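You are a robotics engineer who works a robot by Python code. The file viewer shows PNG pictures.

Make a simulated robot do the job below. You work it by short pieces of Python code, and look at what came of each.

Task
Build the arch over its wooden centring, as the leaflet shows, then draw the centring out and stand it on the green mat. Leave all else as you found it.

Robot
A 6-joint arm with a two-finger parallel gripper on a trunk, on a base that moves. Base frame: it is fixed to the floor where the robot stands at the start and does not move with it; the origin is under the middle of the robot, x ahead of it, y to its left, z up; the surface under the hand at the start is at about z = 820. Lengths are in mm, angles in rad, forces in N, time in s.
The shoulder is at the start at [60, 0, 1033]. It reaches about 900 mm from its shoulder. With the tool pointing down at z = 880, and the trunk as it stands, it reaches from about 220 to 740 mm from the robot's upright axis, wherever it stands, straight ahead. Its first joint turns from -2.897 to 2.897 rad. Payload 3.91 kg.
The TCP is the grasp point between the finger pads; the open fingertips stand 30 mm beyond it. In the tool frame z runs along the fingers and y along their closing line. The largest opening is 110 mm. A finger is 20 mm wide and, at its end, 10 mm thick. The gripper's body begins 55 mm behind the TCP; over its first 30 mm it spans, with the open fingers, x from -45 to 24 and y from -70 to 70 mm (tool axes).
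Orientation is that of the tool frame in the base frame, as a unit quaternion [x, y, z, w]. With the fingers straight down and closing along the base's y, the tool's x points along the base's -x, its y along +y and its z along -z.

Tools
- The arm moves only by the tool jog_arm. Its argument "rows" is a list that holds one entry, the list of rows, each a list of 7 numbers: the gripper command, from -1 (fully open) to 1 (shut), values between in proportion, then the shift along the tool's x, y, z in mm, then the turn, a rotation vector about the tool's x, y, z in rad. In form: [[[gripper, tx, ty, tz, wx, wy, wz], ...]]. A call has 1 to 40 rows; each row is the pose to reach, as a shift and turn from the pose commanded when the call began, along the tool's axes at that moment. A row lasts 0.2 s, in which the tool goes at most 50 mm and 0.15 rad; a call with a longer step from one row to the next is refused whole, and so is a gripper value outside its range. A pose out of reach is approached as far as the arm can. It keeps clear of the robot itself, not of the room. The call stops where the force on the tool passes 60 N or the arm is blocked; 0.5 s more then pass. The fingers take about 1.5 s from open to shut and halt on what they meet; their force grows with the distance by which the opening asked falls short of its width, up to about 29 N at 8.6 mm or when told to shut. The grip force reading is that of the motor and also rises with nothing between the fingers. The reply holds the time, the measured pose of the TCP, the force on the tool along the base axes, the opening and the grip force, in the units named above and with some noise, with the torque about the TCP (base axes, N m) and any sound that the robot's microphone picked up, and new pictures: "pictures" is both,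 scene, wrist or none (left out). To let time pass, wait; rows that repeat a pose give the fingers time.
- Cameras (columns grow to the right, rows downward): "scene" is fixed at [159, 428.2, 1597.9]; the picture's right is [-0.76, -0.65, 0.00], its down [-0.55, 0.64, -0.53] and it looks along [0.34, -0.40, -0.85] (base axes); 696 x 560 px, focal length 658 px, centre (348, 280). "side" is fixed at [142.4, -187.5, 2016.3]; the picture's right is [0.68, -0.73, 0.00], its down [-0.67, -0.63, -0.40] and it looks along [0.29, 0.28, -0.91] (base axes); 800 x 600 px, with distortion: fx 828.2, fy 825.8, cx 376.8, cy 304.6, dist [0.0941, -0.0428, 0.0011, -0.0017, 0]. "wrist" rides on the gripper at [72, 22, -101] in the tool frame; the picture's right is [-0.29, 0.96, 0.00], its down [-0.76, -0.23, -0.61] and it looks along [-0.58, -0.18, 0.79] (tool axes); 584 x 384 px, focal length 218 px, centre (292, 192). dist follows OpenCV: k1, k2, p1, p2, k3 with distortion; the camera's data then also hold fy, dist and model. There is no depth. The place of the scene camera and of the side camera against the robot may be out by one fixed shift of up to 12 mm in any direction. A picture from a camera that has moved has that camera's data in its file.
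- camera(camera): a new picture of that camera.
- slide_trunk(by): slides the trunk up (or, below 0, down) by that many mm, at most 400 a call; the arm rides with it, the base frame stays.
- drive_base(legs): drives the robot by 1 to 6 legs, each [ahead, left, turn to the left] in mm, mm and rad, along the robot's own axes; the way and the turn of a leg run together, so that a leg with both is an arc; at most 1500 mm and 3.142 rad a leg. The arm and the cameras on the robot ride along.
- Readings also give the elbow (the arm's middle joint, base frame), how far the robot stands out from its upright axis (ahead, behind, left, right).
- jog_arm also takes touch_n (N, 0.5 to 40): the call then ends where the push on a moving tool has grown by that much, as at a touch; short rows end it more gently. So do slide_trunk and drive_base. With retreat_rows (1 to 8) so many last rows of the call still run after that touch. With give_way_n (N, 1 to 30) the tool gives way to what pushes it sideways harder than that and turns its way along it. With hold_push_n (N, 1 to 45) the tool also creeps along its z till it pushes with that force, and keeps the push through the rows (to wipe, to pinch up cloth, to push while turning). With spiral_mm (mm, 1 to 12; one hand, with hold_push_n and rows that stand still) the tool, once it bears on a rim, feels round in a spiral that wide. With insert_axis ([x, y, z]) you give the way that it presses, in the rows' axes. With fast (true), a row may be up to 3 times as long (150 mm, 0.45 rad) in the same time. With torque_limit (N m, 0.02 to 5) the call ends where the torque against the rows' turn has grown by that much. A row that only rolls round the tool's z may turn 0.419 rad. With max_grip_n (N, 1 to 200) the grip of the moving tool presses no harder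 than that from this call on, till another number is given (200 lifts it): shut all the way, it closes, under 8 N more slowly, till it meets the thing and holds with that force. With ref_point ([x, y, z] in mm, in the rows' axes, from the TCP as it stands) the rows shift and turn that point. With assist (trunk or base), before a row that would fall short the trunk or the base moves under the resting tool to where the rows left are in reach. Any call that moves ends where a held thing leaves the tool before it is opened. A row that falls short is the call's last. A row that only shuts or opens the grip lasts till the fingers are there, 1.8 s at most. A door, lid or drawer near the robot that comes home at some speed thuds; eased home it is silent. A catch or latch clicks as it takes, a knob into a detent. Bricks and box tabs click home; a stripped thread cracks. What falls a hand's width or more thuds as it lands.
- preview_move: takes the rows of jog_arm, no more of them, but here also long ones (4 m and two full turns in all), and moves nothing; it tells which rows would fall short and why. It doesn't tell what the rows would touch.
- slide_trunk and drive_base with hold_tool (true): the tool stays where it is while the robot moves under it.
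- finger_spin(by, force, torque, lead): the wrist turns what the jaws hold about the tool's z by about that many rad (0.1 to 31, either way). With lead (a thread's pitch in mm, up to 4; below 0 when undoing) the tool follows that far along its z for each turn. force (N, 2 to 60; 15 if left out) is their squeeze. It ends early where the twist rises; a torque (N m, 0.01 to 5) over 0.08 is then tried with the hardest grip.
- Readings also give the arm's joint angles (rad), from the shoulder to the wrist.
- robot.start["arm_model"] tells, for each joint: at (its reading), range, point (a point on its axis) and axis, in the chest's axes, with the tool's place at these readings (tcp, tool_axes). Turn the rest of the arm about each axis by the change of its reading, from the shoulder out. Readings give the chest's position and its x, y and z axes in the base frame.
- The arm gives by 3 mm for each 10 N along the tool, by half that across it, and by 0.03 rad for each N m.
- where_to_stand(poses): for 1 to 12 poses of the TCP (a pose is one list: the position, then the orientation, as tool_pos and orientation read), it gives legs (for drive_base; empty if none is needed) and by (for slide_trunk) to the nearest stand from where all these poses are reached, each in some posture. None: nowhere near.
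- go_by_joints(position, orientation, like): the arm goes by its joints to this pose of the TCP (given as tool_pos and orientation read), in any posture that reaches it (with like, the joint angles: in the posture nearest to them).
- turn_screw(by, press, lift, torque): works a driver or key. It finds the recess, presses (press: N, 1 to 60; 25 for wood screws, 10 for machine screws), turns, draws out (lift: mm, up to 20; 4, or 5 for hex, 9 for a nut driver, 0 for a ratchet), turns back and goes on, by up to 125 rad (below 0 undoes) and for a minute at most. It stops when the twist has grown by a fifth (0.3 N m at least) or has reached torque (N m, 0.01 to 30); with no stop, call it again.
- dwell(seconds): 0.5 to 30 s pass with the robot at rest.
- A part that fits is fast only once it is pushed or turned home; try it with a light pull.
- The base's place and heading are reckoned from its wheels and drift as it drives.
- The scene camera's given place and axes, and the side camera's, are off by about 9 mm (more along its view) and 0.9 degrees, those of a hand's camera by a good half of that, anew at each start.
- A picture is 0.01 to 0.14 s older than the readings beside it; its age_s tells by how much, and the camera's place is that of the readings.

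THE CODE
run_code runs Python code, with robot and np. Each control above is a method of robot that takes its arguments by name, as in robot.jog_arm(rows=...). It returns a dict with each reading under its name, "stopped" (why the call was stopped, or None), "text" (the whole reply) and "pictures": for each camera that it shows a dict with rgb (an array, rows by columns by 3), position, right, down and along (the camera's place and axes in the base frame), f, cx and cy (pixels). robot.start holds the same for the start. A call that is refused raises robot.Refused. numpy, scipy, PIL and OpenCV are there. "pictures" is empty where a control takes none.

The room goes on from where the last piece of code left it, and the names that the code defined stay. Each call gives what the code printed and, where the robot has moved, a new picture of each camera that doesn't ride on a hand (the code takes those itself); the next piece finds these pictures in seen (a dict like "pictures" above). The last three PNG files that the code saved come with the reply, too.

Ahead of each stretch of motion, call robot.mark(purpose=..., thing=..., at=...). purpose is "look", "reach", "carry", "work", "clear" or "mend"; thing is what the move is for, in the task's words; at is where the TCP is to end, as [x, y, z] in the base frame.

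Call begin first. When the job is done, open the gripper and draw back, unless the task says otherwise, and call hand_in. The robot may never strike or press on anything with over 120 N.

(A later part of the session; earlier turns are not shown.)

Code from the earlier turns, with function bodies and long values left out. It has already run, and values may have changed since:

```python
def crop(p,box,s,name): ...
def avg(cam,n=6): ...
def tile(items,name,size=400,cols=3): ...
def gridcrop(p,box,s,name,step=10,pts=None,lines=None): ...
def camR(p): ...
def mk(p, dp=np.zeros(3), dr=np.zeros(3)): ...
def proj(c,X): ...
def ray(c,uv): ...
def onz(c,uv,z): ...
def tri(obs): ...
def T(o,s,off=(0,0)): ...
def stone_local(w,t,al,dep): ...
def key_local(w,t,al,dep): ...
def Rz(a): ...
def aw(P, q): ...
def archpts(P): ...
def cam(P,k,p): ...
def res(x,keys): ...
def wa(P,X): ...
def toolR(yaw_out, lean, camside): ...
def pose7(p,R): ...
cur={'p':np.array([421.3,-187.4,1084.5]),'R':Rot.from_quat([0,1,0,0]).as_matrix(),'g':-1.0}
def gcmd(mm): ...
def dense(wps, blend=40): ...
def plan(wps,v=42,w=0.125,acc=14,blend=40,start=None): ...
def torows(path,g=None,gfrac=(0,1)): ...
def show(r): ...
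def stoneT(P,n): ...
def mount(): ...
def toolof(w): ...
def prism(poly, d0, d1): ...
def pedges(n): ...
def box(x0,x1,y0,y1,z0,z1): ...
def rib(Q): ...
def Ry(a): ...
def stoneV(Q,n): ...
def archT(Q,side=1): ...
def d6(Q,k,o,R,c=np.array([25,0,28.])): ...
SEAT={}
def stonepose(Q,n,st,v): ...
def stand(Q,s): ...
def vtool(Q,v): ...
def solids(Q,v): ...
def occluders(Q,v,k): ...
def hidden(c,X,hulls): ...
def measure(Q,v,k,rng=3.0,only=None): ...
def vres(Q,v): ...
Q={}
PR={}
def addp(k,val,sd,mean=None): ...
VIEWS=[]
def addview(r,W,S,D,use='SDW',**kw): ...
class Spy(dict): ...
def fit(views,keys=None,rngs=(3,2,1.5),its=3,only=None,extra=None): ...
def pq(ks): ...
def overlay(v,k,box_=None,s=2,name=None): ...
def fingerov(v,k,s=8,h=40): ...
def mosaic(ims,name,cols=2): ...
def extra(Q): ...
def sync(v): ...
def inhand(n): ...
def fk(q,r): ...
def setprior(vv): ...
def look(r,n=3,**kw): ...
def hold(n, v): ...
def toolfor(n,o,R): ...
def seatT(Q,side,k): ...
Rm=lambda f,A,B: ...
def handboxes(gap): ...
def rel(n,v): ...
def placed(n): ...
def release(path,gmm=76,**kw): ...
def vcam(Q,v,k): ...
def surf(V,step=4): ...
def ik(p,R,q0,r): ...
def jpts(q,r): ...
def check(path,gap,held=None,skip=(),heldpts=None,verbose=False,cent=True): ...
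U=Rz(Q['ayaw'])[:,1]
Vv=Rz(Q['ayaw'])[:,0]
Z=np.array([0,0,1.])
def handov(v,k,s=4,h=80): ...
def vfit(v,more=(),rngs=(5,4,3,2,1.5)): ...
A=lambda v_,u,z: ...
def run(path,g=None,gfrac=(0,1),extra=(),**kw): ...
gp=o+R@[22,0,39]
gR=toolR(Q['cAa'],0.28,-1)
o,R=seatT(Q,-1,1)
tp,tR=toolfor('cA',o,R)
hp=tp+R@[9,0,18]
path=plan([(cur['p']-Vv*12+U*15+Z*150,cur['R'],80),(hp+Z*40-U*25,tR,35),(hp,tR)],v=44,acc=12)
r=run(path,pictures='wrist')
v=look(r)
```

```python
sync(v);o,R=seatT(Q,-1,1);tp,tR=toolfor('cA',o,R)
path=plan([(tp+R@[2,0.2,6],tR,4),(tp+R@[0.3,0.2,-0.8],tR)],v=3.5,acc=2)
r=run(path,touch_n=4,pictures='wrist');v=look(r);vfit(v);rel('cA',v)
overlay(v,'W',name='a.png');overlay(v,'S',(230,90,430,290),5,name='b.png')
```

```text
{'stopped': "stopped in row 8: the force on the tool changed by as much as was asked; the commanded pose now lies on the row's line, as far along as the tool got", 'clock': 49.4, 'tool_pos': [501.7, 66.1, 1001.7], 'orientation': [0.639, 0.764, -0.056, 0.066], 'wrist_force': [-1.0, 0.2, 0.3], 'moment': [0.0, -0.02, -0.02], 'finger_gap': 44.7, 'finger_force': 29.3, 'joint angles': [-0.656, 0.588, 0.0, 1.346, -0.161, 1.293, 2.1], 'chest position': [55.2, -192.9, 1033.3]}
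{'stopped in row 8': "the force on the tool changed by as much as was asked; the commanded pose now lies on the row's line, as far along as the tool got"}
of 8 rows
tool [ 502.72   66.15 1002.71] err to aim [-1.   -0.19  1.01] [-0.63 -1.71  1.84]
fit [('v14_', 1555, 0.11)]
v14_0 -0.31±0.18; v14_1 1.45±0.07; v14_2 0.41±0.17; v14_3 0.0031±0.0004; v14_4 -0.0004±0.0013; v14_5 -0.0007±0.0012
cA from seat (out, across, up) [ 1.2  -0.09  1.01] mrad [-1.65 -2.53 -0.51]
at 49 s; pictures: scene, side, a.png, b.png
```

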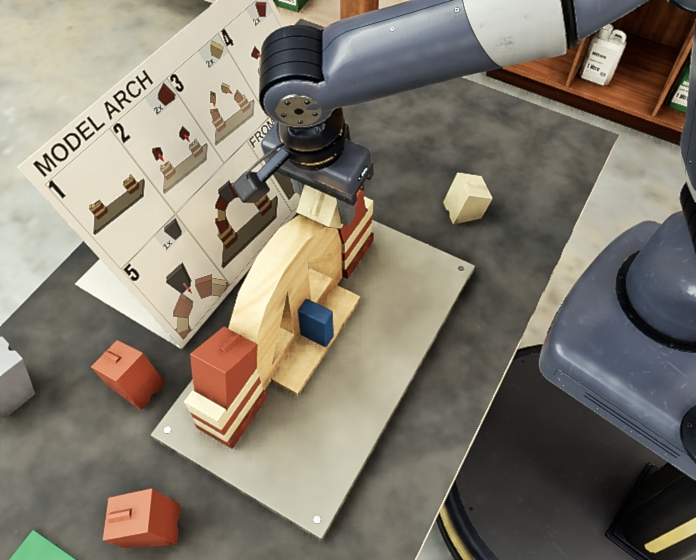

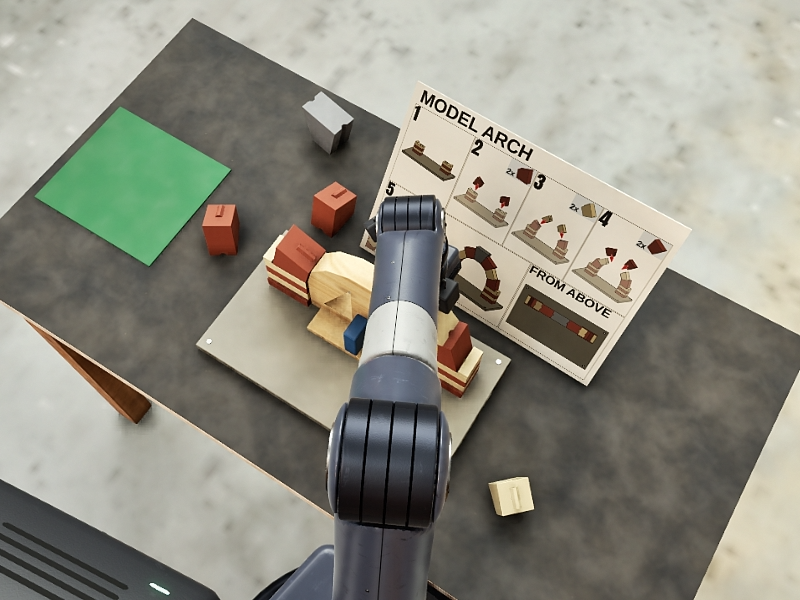

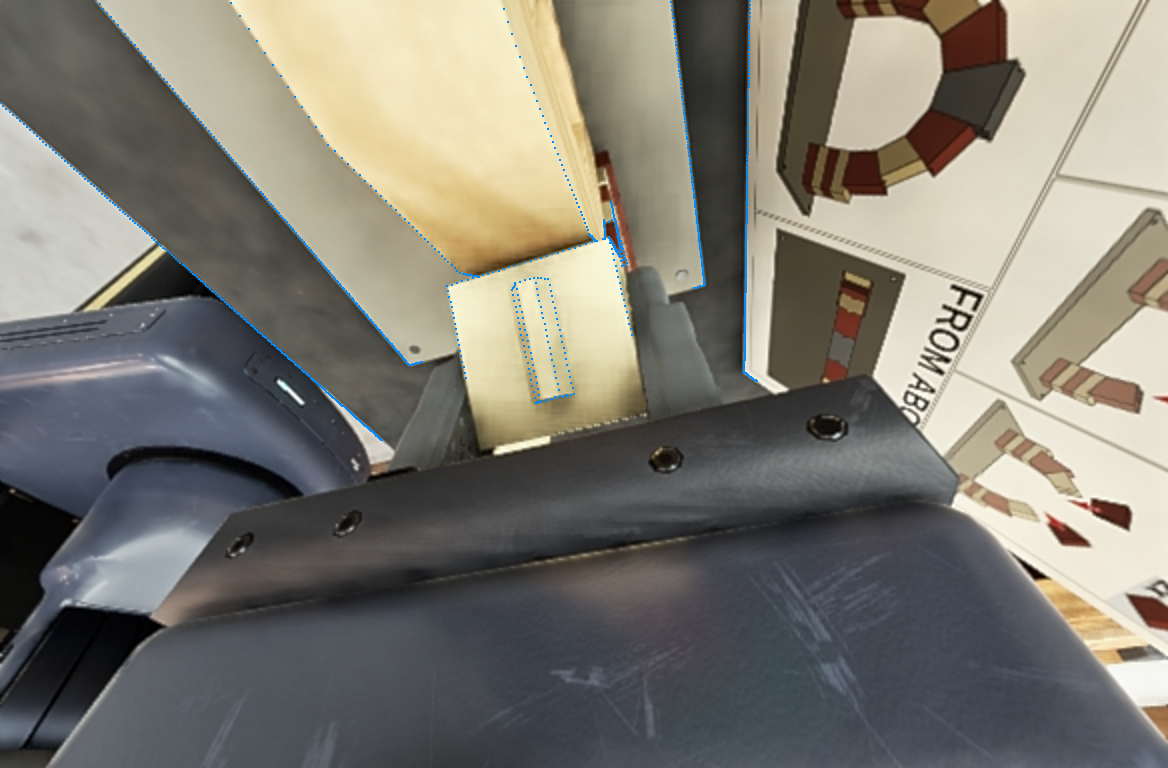

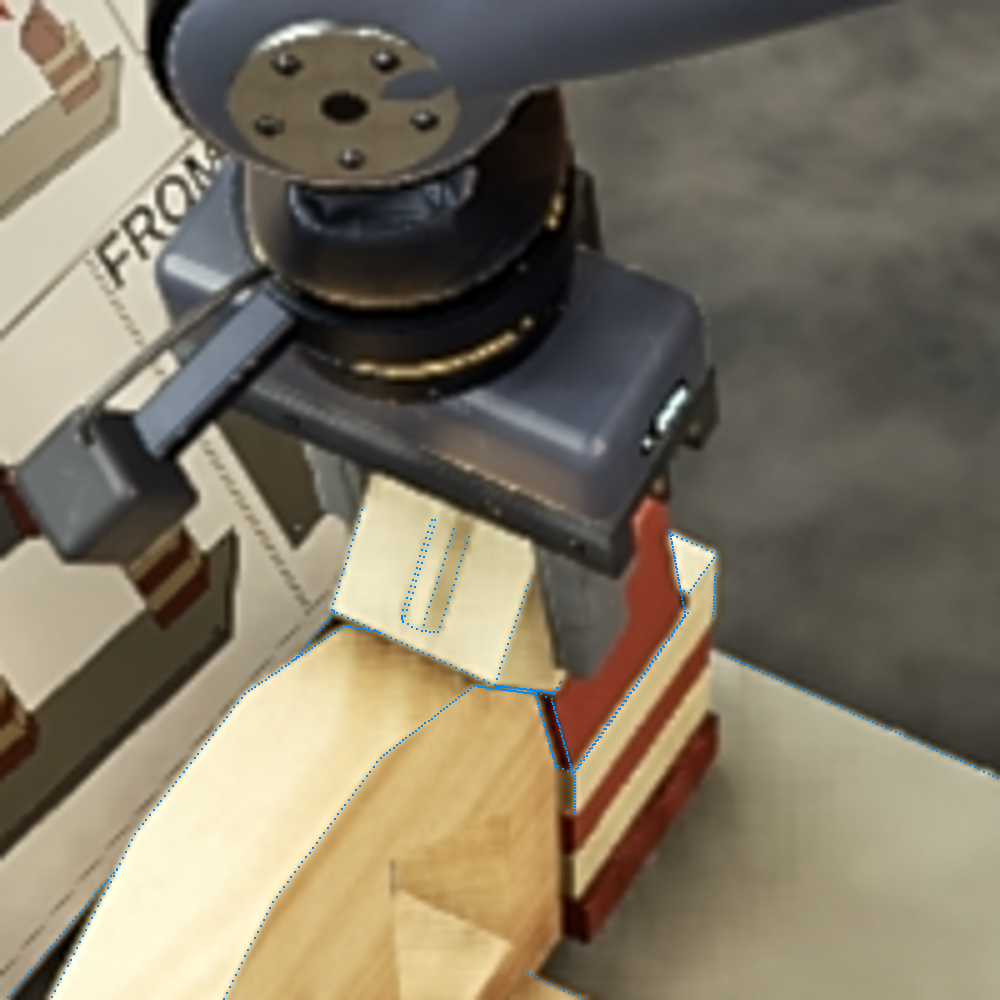

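```python
sync(v);placed('cA')
o,R=stoneT(Q,'cB');gp=o+R@[22,0,39];gR=toolR(Q['cBa'],0.28,-1);hp=gp-gR[:,2]*72
path=plan([(cur['p']+Z*80-U*5,cur['R'],25),(hp+Z*80,gR,45),(hp,gR)],v=45,w=0.14,acc=14)
check(path,76,verbose=['fingers'])
```

```text
fingers (15.7, 'cA', 0.5) fingers (15.7, 'cA', 1.5) fingers (17.3, 'cA', 2.5) fingers (23.2, 'cA', 3.5) fingers (20.9, 'cA', 4.5) fingers (19.0, 'cA', 5.5) fingers (19.7, 'cA', 6.5) fingers (21.4, 'cA', 7.5) fingers (23.7, 'cA', 8.5) fingers (26.9, 'cA', 9.5) fingers (29.5, 'rD', 10.5) fingers (28.6, 'rD', 11.5) fingers (33.5, 'rD', 12.5) fingers (44.3, 'rD', 13.5) fingers (58.3, 'rD', 14.5) fingers (71.7, 'rD', 15.5) fingers (87.3, 'rD', 16.5) fingers (102.6, 'rD', 17.5) fingers (107.1, 'cB', 18.5) fingers (101.5, 'cB', 19.5) fingers (78.9, 'cB', 20.5) fingers (46.5, 'cB', 21.5) fingers (28.7, 'cB', 22.5) fingers (23.4, 'cB', 23.5) 
rows 24 {'fingers': (15.6, 'cA', 2.0), 'body': (35.1, 'cA', 0.0), 'cam': (67.7, 'cent', 0.0), 'fore': (138.0, 'rD', 23.5), 'upper': (153.7, 'table', 0.0)} ikerr 0.0000 
 qmin [-0.65  0.35  0.    1.25 -0.21  1.06 -0.62] qmax [-0.25  0.59  0.    1.82 -0.09  1.47  2.1 ] max dq/row [0.03 0.06 0.   0.06 0.02 0.1  0.16]
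every row is in reach
at 49 s; pictures: scene, side
```

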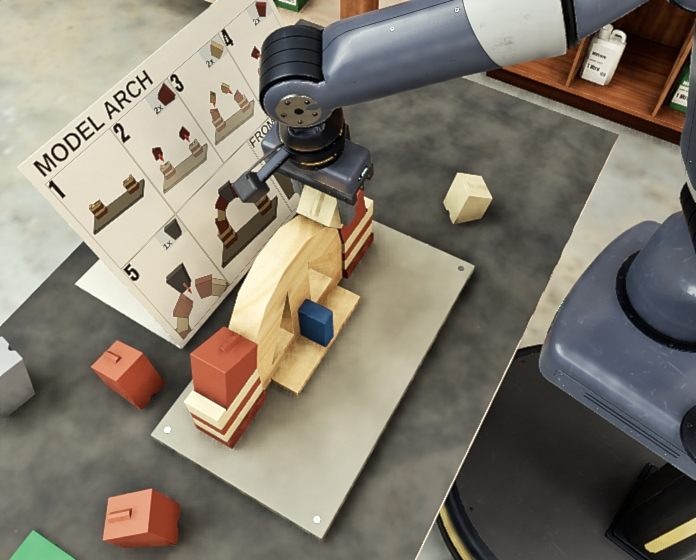

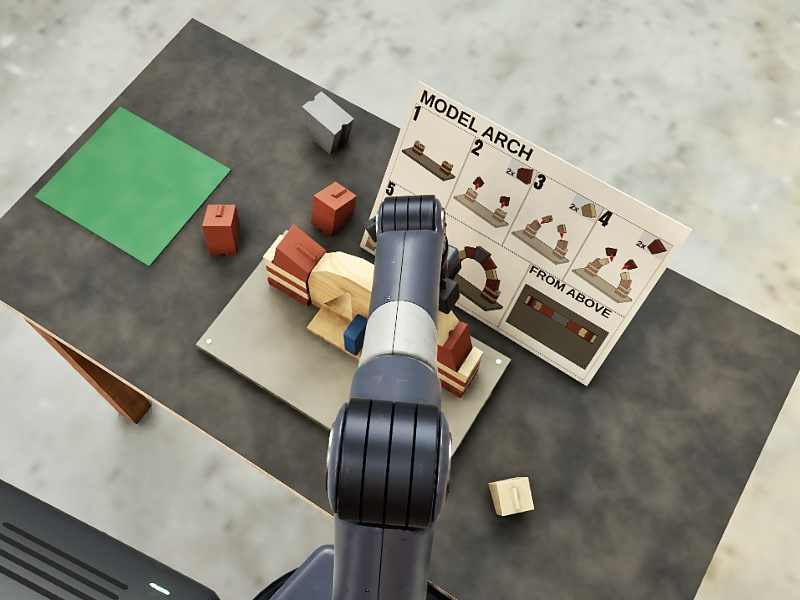

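```python
path=plan([(cur['p']+Z*90-U*5,cur['R'],25),(hp+Z*90,Rm(0.9,cur['R'],gR),45),(hp,gR)],v=45,w=0.14,acc=14)
robot.mark(purpose='clear',thing='cream stone on the right side',at=[float(a) for a in path[3][0]])
r=run([(cur['p'],cur['R'])],gcmd(76))
robot.mark(purpose='reach',thing='cream stone for the left side',at=[float(a) for a in gp])
r=run(path,pictures='wrist');v=look(r);vfit(v,['acA'],rngs=(6,4,3,2,1.5));rel('cA',v);print(vtool(Q,v)[0]-cur['p'])
overlay(v,'W',name='a.png');overlay(v,'S',(270,150,420,300),6,name='b.png');overlay(v,'D',(370,260,520,410),6,name='c.png')
```

```text
{'stopped': None, 'clock': 50.2, 'tool_pos': [502.0, 65.6, 1002.0], 'orientation': [0.639, 0.764, -0.052, 0.067], 'wrist_force': [1.2, 0.0, 0.7], 'moment': [-0.02, 0.01, -0.01], 'finger_gap': 76.6, 'finger_force': 0.0, 'joint angles': [-0.654, 0.583, 0.0, 1.351, -0.161, 1.285, 2.101], 'chest position': [55.1, -193.0, 1033.3]}
{'mean force': [0.08, 0.18, -0.2]}
{'stopped': None, 'clock': 55.2, 'tool_pos': [443.2, -148.0, 925.4], 'orientation': [-0.46, 0.877, -0.066, -0.122], 'wrist_force': [0.5, 0.3, 0.2], 'moment': [-0.04, 0.01, 0.02], 'finger_gap': 76.6, 'finger_force': 0.1, 'joint angles': [-0.253, 0.478, 0.0, 1.822, -0.211, 1.059, -0.588], 'chest position': [55.1, -193.4, 1033.3]}
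tool [ 444.33 -146.56  926.1 ] err to aim [ 0.16 -0.85  0.18] [-0.46 -4.65  1.93]
fit [('v15_', 1749, 0.1)]
acA_0 -0.30±0.13; acA_1 0.45±0.14; acA_2 0.74±0.27; acA_3 -0.0046±0.0047; acA_4 0.0101±0.0050; acA_5 0.0062±0.0057; v15_0 0.45±0.13; v15_1 -2.34±0.10; v15_2 0.15±0.19; v15_3 0.0007±0.0008; v15_4 0.0010±0.0011; v15_5 0.0034±0.0006
cA from seat (out, across, up) [-0.58  0.3   0.77] mrad [-4.62 10.1   6.2 ]
[ 0.61 -1.96 -0.04]
at 55 s; pictures: scene, side, a.png, b.png, c.png
```

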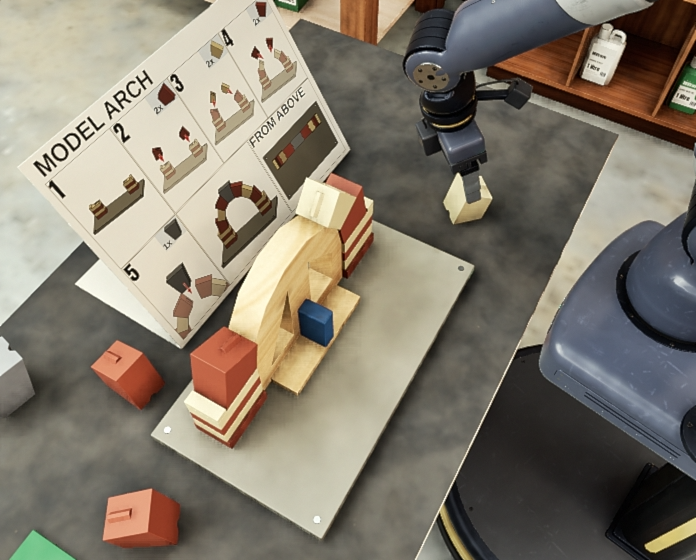

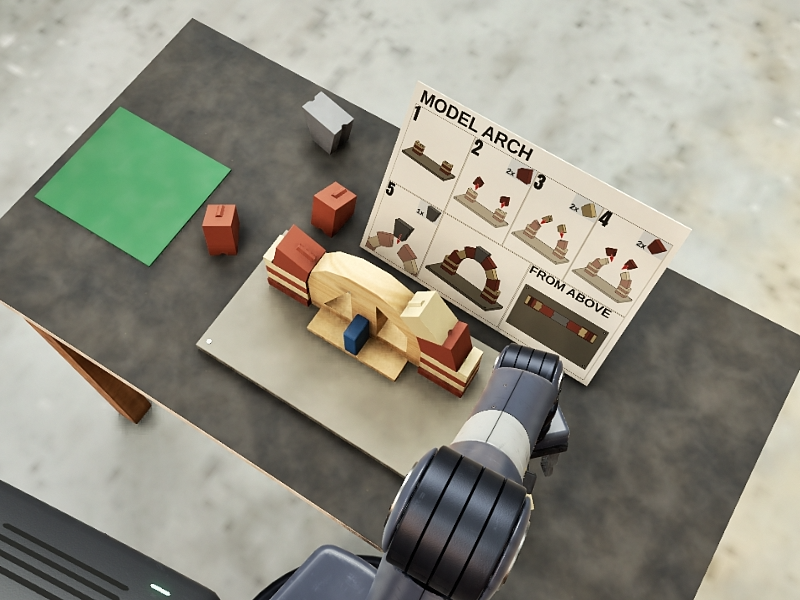

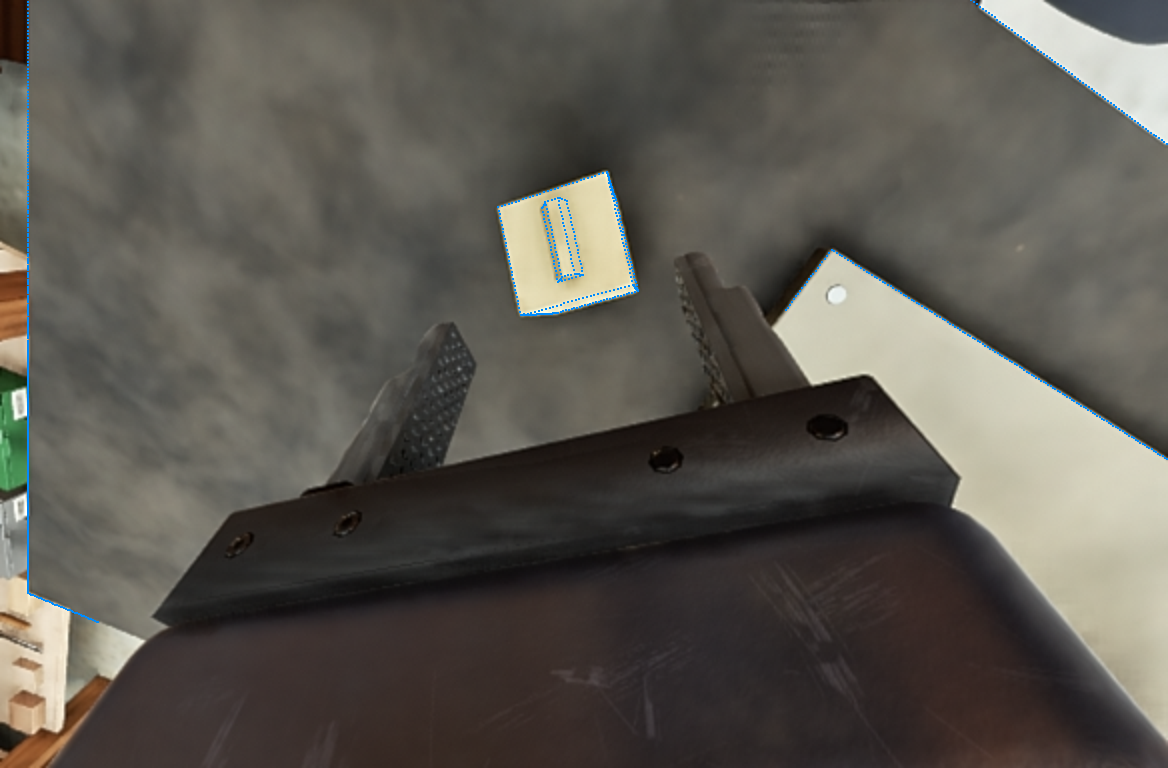

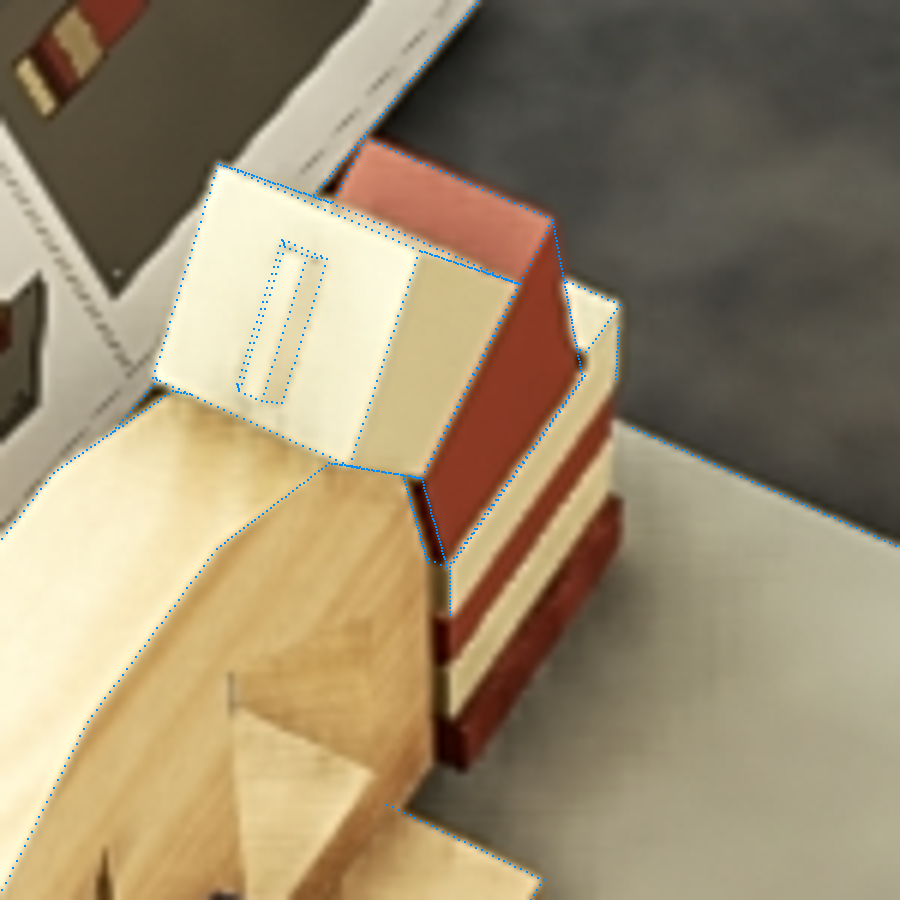

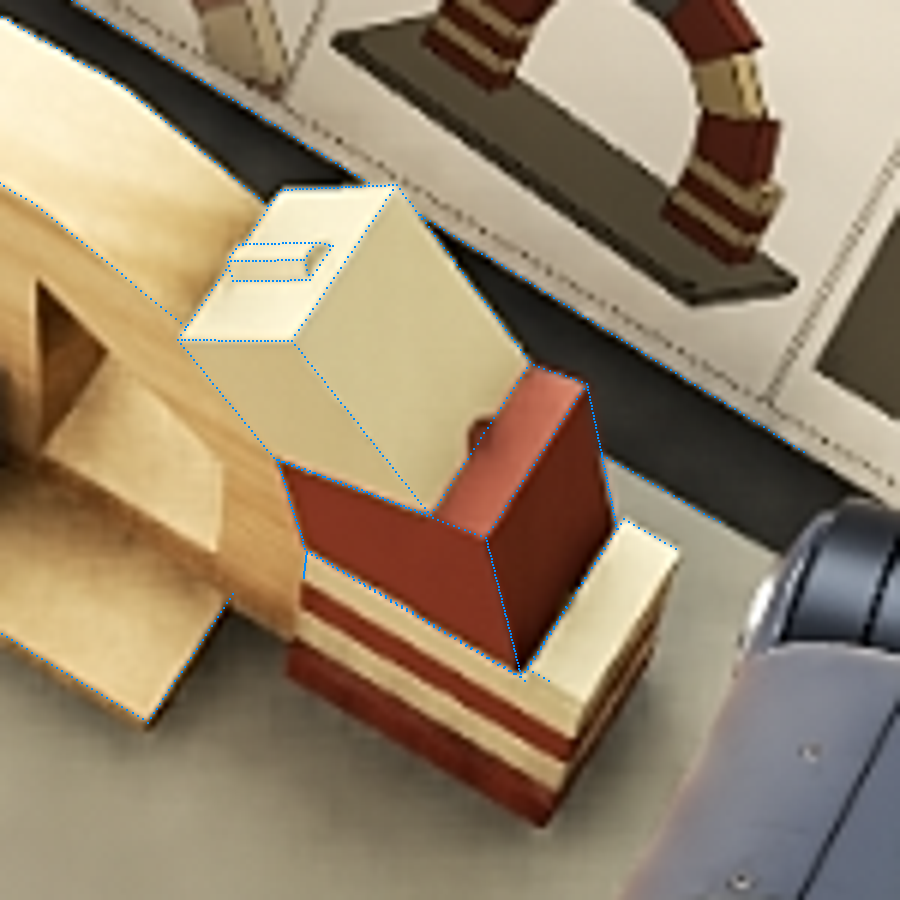

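```python
sync(v)
r=run(plan([(gp,gR)],v=26,acc=11),extra=[1],pictures='wrist');v=look(r);vfit(v);hold('cB',v);sync(v);PR['hcB_4']=(0,0.004)
SEAT['cB']=(1,1);o,R=seatT(Q,1,1);tp,tR=toolfor('cB',o,R);hp=tp+R@[9,0,18]
print(wa(Q,cur['p']),wa(Q,hp))
path=plan([(cur['p']+Z*90,cur['R'],60),(A(-95,-60,165),Rm(0.65,cur['R'],tR),100),(hp+Z*62+U*3,tR,35),(hp,tR)],v=45,acc=12)
check(path,45,'cB',verbose=['held']);check(path+[(tp,tR)],45,'cB')
overlay(v,'W',name='a.png')
```

```text
{'stopped': None, 'clock': 58.6, 'tool_pos': [431.6, -161.9, 855.5], 'orientation': [-0.462, 0.876, -0.064, -0.123], 'wrist_force': [-1.0, -1.0, 1.9], 'moment': [0.01, -0.03, 0.01], 'finger_gap': 44.6, 'finger_force': 28.3, 'joint angles': [-0.222, 0.627, 0.0, 1.899, -0.25, 0.841, -0.559], 'chest position': [54.5, -193.9, 1032.2]}
tool [ 432.87 -160.71  856.52] err to aim [ 0.02  1.36 -0.2 ] [2.13 2.31 3.57]
fit [('v16_', 1675, 0.1)]
v16_0 -0.71±0.10; v16_1 -1.45±0.07; v16_2 1.82±0.25; v16_3 0.0017±0.0018; v16_4 -0.0016±0.0020; v16_5 0.0013±0.0008
in hand raw [11.58 -0.02 43.21] [  -2.55 1000.      1.77]
[-109.58 -303.95  -57.09] [  0.    94.62 108.09]
held (5.9, 'table', 0.5) held (23.6, 'table', 1.5) held (53.2, 'table', 2.5) held (88.6, 'plate', 3.5) held (93.0, 'lip-1', 4.5) held (69.2, 'lip-1', 5.5) held (52.6, 'rD', 6.5) held (47.7, 'cA', 7.5) held (42.7, 'cA', 8.5) held (45.6, 'cA', 9.5) held (38.3, 'cent', 10.5) held (27.2, 'cent', 11.5) held (38.0, 'cent', 12.5) held (45.6, 'cent', 13.5) held (29.2, 'cent', 14.5) held (17.5, 'cent', 15.5) held (13.6, 'cent', 16.5) 
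rows 17 {'fingers': (9.6, 'table', 0.0), 'body': (72.5, 'cent', 16.5), 'cam': (83.4, 'cent', 16.5), 'held': (2.9, 'table', 0.0), 'fore': (107.1, 'rD', 0.0), 'upper': (152.7, 'table', 0.0)} ikerr 0.0000 
 qmin [-0.85  0.29  0.    0.96 -0.25  0.85 -0.94] qmax [-0.22  0.74  0.    1.89  0.14  1.39 -0.56] max dq/row [0.09 0.1  0.   0.15 0.05 0.12 0.07]
every row is in reach

rows 18 {'fingers': (7.8, 'rC', 17.5), 'body': (54.2, 'cent', 17.5), 'cam': (63.3, 'cent', 17.5), 'held': (0.4, 'rCrib', 17.5), 'fore': (107.1, 'rD', 0.0), 'upper': (152.7, 'table', 0.0)} ikerr 0.0000 
 qmin [-0.85  0.29  0.    0.96 -0.25  0.85 -0.95] qmax [-0.22  0.76  0.    1.89  0.14  1.39 -0.56] max dq/row [0.09 0.1  0.   0.15 0.05 0.12 0.07]
every row is in reach
at 59 s; pictures: scene, side, a.png
```

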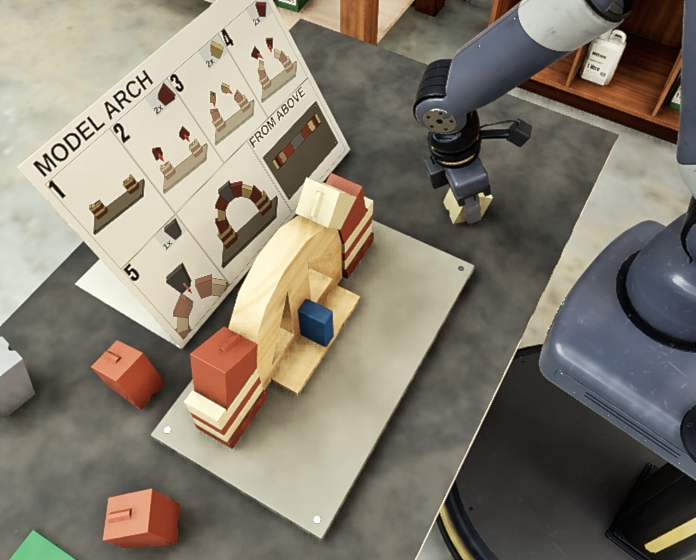

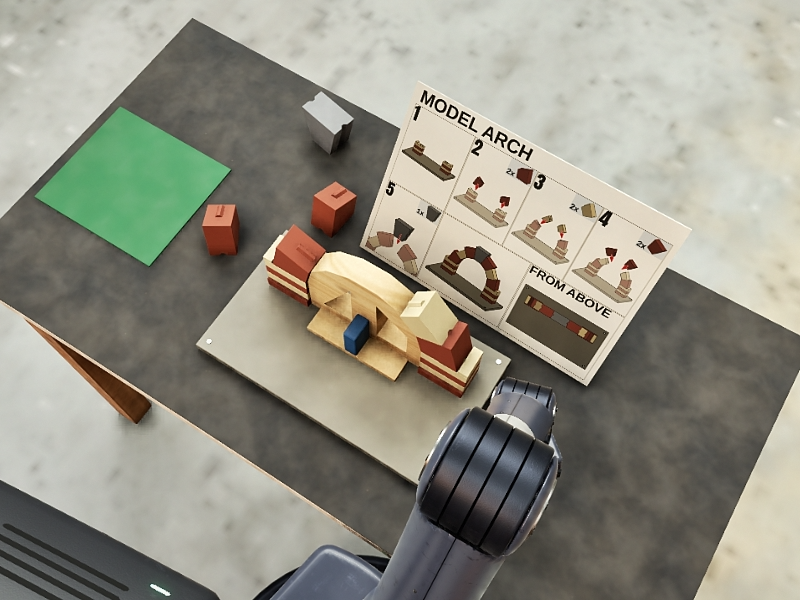

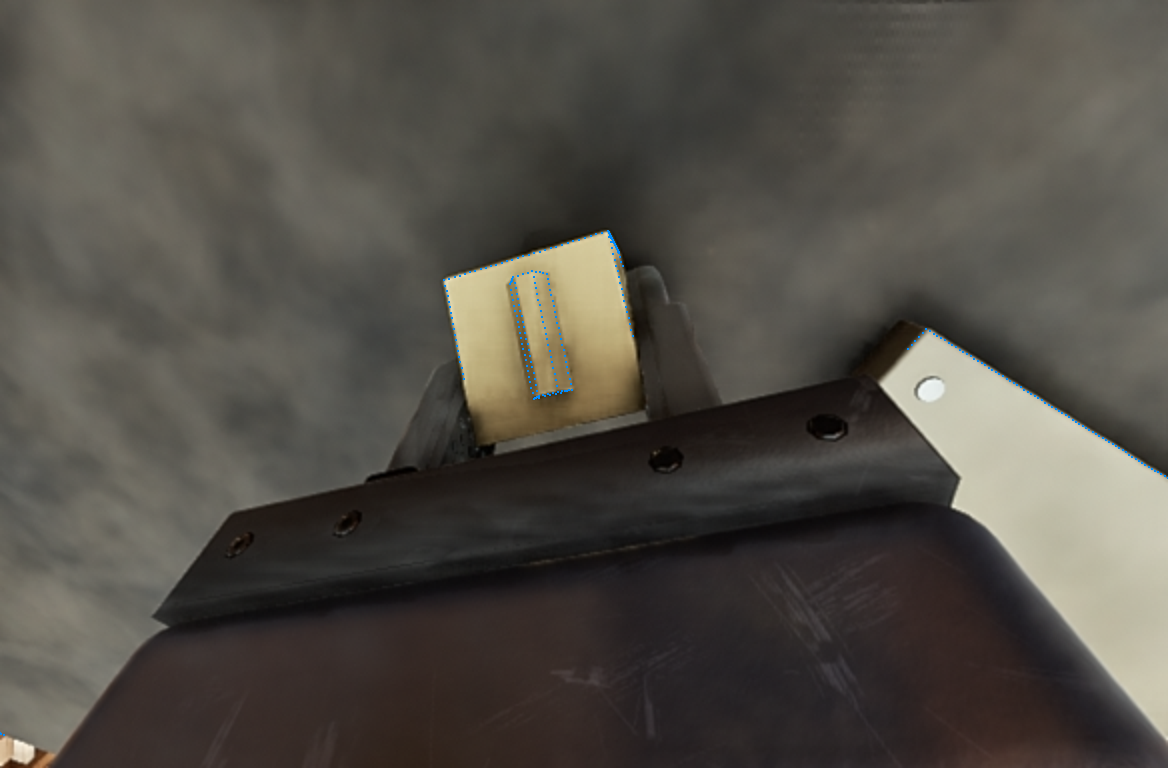

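```python
path=plan([(cur['p']+Z*90,cur['R'],60),(A(-95,-60,175),Rm(0.65,cur['R'],tR),100),(hp+Z*68+U*3,tR,35),(hp,tR)],v=45,acc=12)
robot.mark(purpose='carry',thing='cream stone onto the left red stone',at=[float(a) for a in tp])
r=run(path,pictures='wrist');v=look(r);vfit(v,['hcB'],rngs=(7,5,4,3,2))
ks=fit(VIEWS[-3:],keys=lambda k:k[0]=='v' or k[:3] in('hcB','arC'),rngs=(2,1.5,),its=6);rel('cB',v);rel('rC',v)
overlay(v,'W',name='a.png');overlay(v,'S',(140,240,340,440),5,name='b.png')
```

```text
{'stopped': None, 'clock': 63.0, 'tool_pos': [467.3, 251.5, 1021.2], 'orientation': [0.766, -0.637, -0.062, -0.054], 'wrist_force': [-0.1, 0.4, 0.0], 'moment': [-0.01, 0.0, -0.02], 'finger_gap': 44.6, 'finger_force': 28.3, 'joint angles': [-0.85, 0.737, 0.0, 1.04, 0.134, 1.26, -0.935], 'chest position': [55.6, -192.7, 1033.6]}
tool [ 470.    251.87 1021.75] err to aim [1.12 1.26 0.51] [-3.99 -4.17 -1.11]
fit [('v17_', 1517, 0.11)]
hcB_0 0.12±0.09; hcB_1 0.01±0.10; hcB_2 0.45±0.25; hcB_3 -0.0025±0.0033; hcB_4 -0.0002±0.0038; hcB_5 -0.0049±0.0029; v17_0 2.16±0.12; v17_1 0.37±0.07; v17_2 -0.62±0.13; v17_3 -0.0004±0.0004; v17_4 0.0004±0.0007; v17_5 -0.0002±0.0005
fit [('v15_', 1750, 0.1), ('v16_', 1676, 0.1), ('v17_', 1516, 0.1)]
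cB from seat (out, across, up) [ 8.48 -0.62 19.17] mrad [-4.12  5.01 -3.96]
rC from seat (out, across, up) [-0.92 -1.23 -1.07] mrad [-2.75 16.11 -1.39]
at 63 s; pictures: scene, side, a.png, b.png
```

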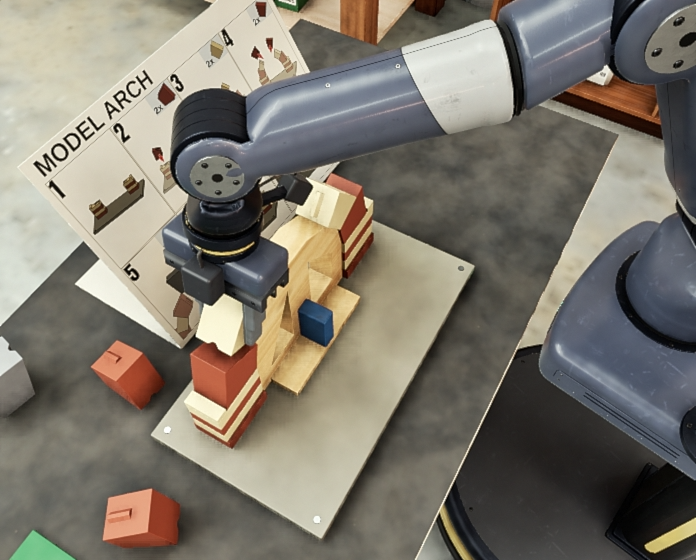

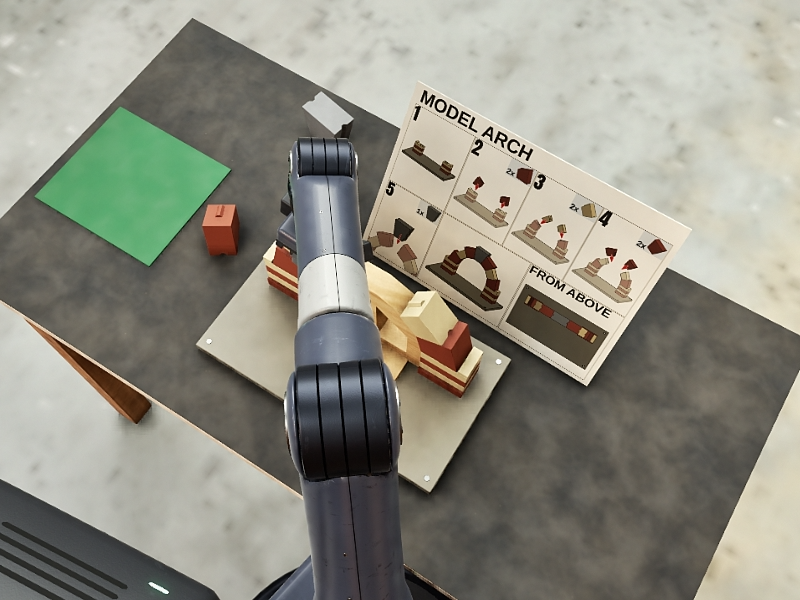

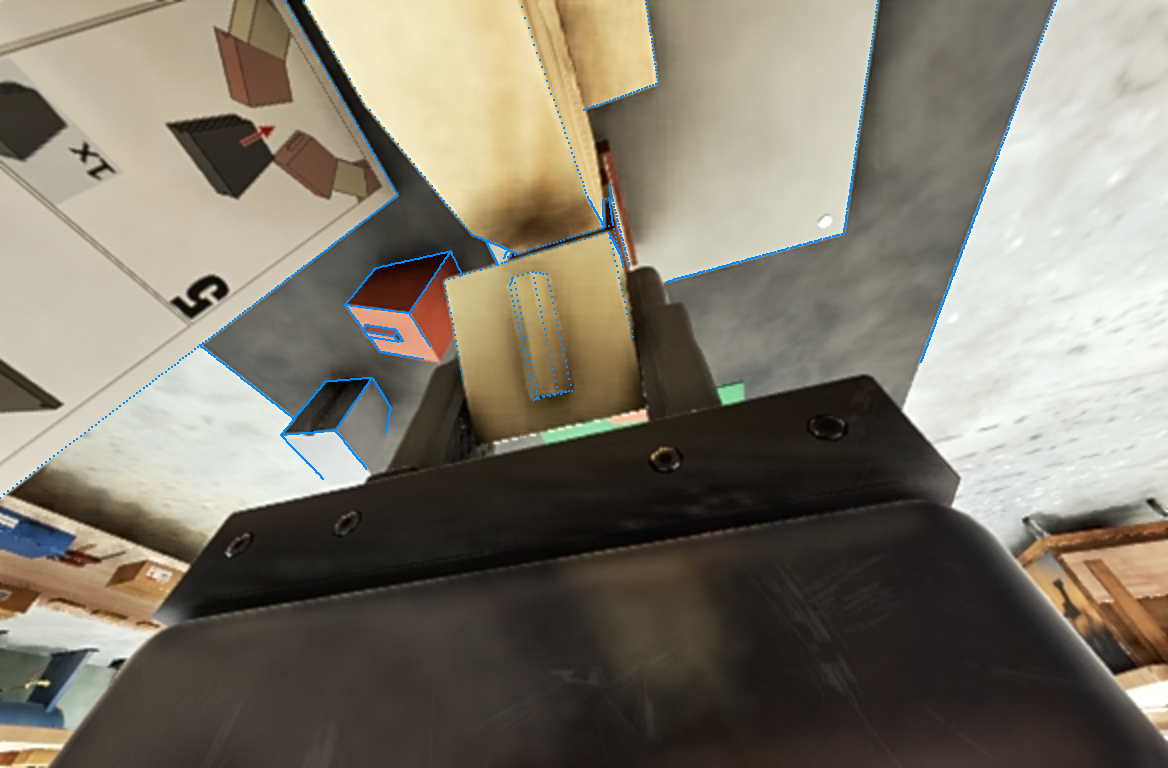

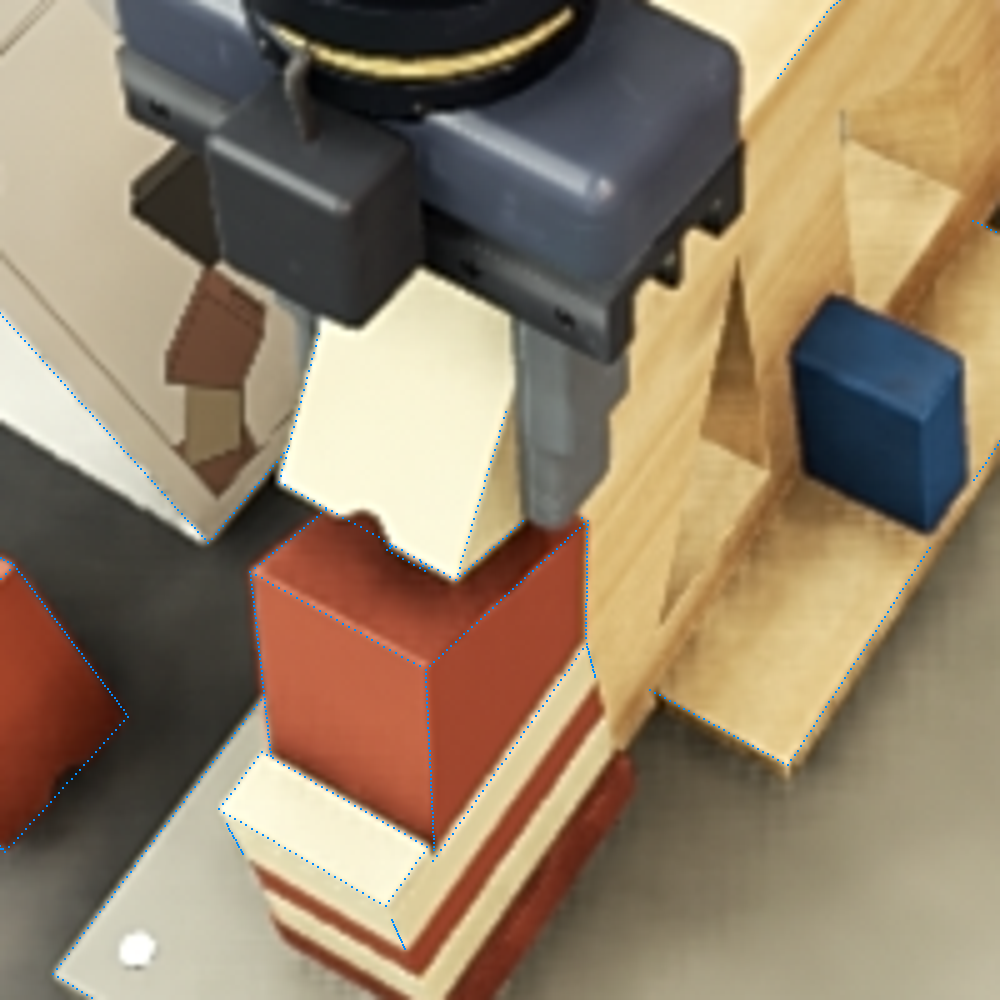

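```python
for n in ('rC','rD'):
    PR[f'a{n}_2']=(0.1,0.05);PR[f'a{n}_3']=(0,0.0005);PR[f'a{n}_4']=(0,0.0005)
    for i in range(6): Q[f'a{n}_{i}']=0
ks=fit([VIEWS[5],VIEWS[11]]+VIEWS[-3:],keys=lambda k:k[:3] in('arD','arC'),rngs=(2,1.5,1.5),its=6);dC,_=rel('rC',v);rel('rD',v)
sync(v);o,R=seatT(Q,1,1);tp,tR=toolfor('cB',o,R);ac=float(np.clip(dC[1]*0.7,-0.7,0.7))
path=plan([(tp+R@[1.6,ac,6],tR,4),(tp+R@[0,ac,-0.8],tR)],v=3.5,acc=2)
r=run(path,touch_n=4,pictures='wrist');v=look(r);vfit(v);rel('cB',v)
overlay(v,'W',name='a.png');overlay(v,'S',(140,240,340,440),5,name='b.png')
```

```text
fit [('v5_', 1999, 0.1), ('v11_', 1823, 0.09), ('v15_', 1780, 0.1), ('v16_', 1706, 0.09), ('v17_', 1547, 0.1)]
rC from seat (out, across, up) [-0.05 -0.62  0.09] mrad [0.04 0.1  0.71]
rD from seat (out, across, up) [-0.15  0.45  0.11] mrad [-0.17 -0.06 -5.4 ]
{'stopped': "stopped in row 9: the force on the tool changed by as much as was asked; the commanded pose now lies on the row's line, as far along as the tool got", 'clock': 65.5, 'tool_pos': [465.3, 253.0, 1001.1], 'orientation': [0.766, -0.637, -0.067, -0.054], 'wrist_force': [0.2, -1.1, 0.8], 'moment': [-0.01, -0.01, -0.01], 'finger_gap': 44.6, 'finger_force': 28.5, 'joint angles': [-0.85, 0.754, 0.0, 1.072, 0.145, 1.211, -0.944], 'chest position': [55.7, -192.8, 1033.6]}
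{'stopped in row 9': "the force on the tool changed by as much as was asked; the commanded pose now lies on the row's line, as far along as the tool got"}
of 9 rows
tool [ 468.15  252.63 1002.23] err to aim [ 0.57 -0.66  1.13] [-0.33 -0.61 -0.33]
fit [('v18_', 1484, 0.1)]
v18_0 1.74±0.11; v18_1 -0.84±0.06; v18_2 -0.04±0.10; v18_3 0.0003±0.0004; v18_4 0.0007±0.0007; v18_5 0.0004±0.0005
cB from seat (out, across, up) [0.99 0.62 1.01] mrad [ 0.54 -1.48 -5.74]
at 66 s; pictures: scene, side, a.png, b.png
```

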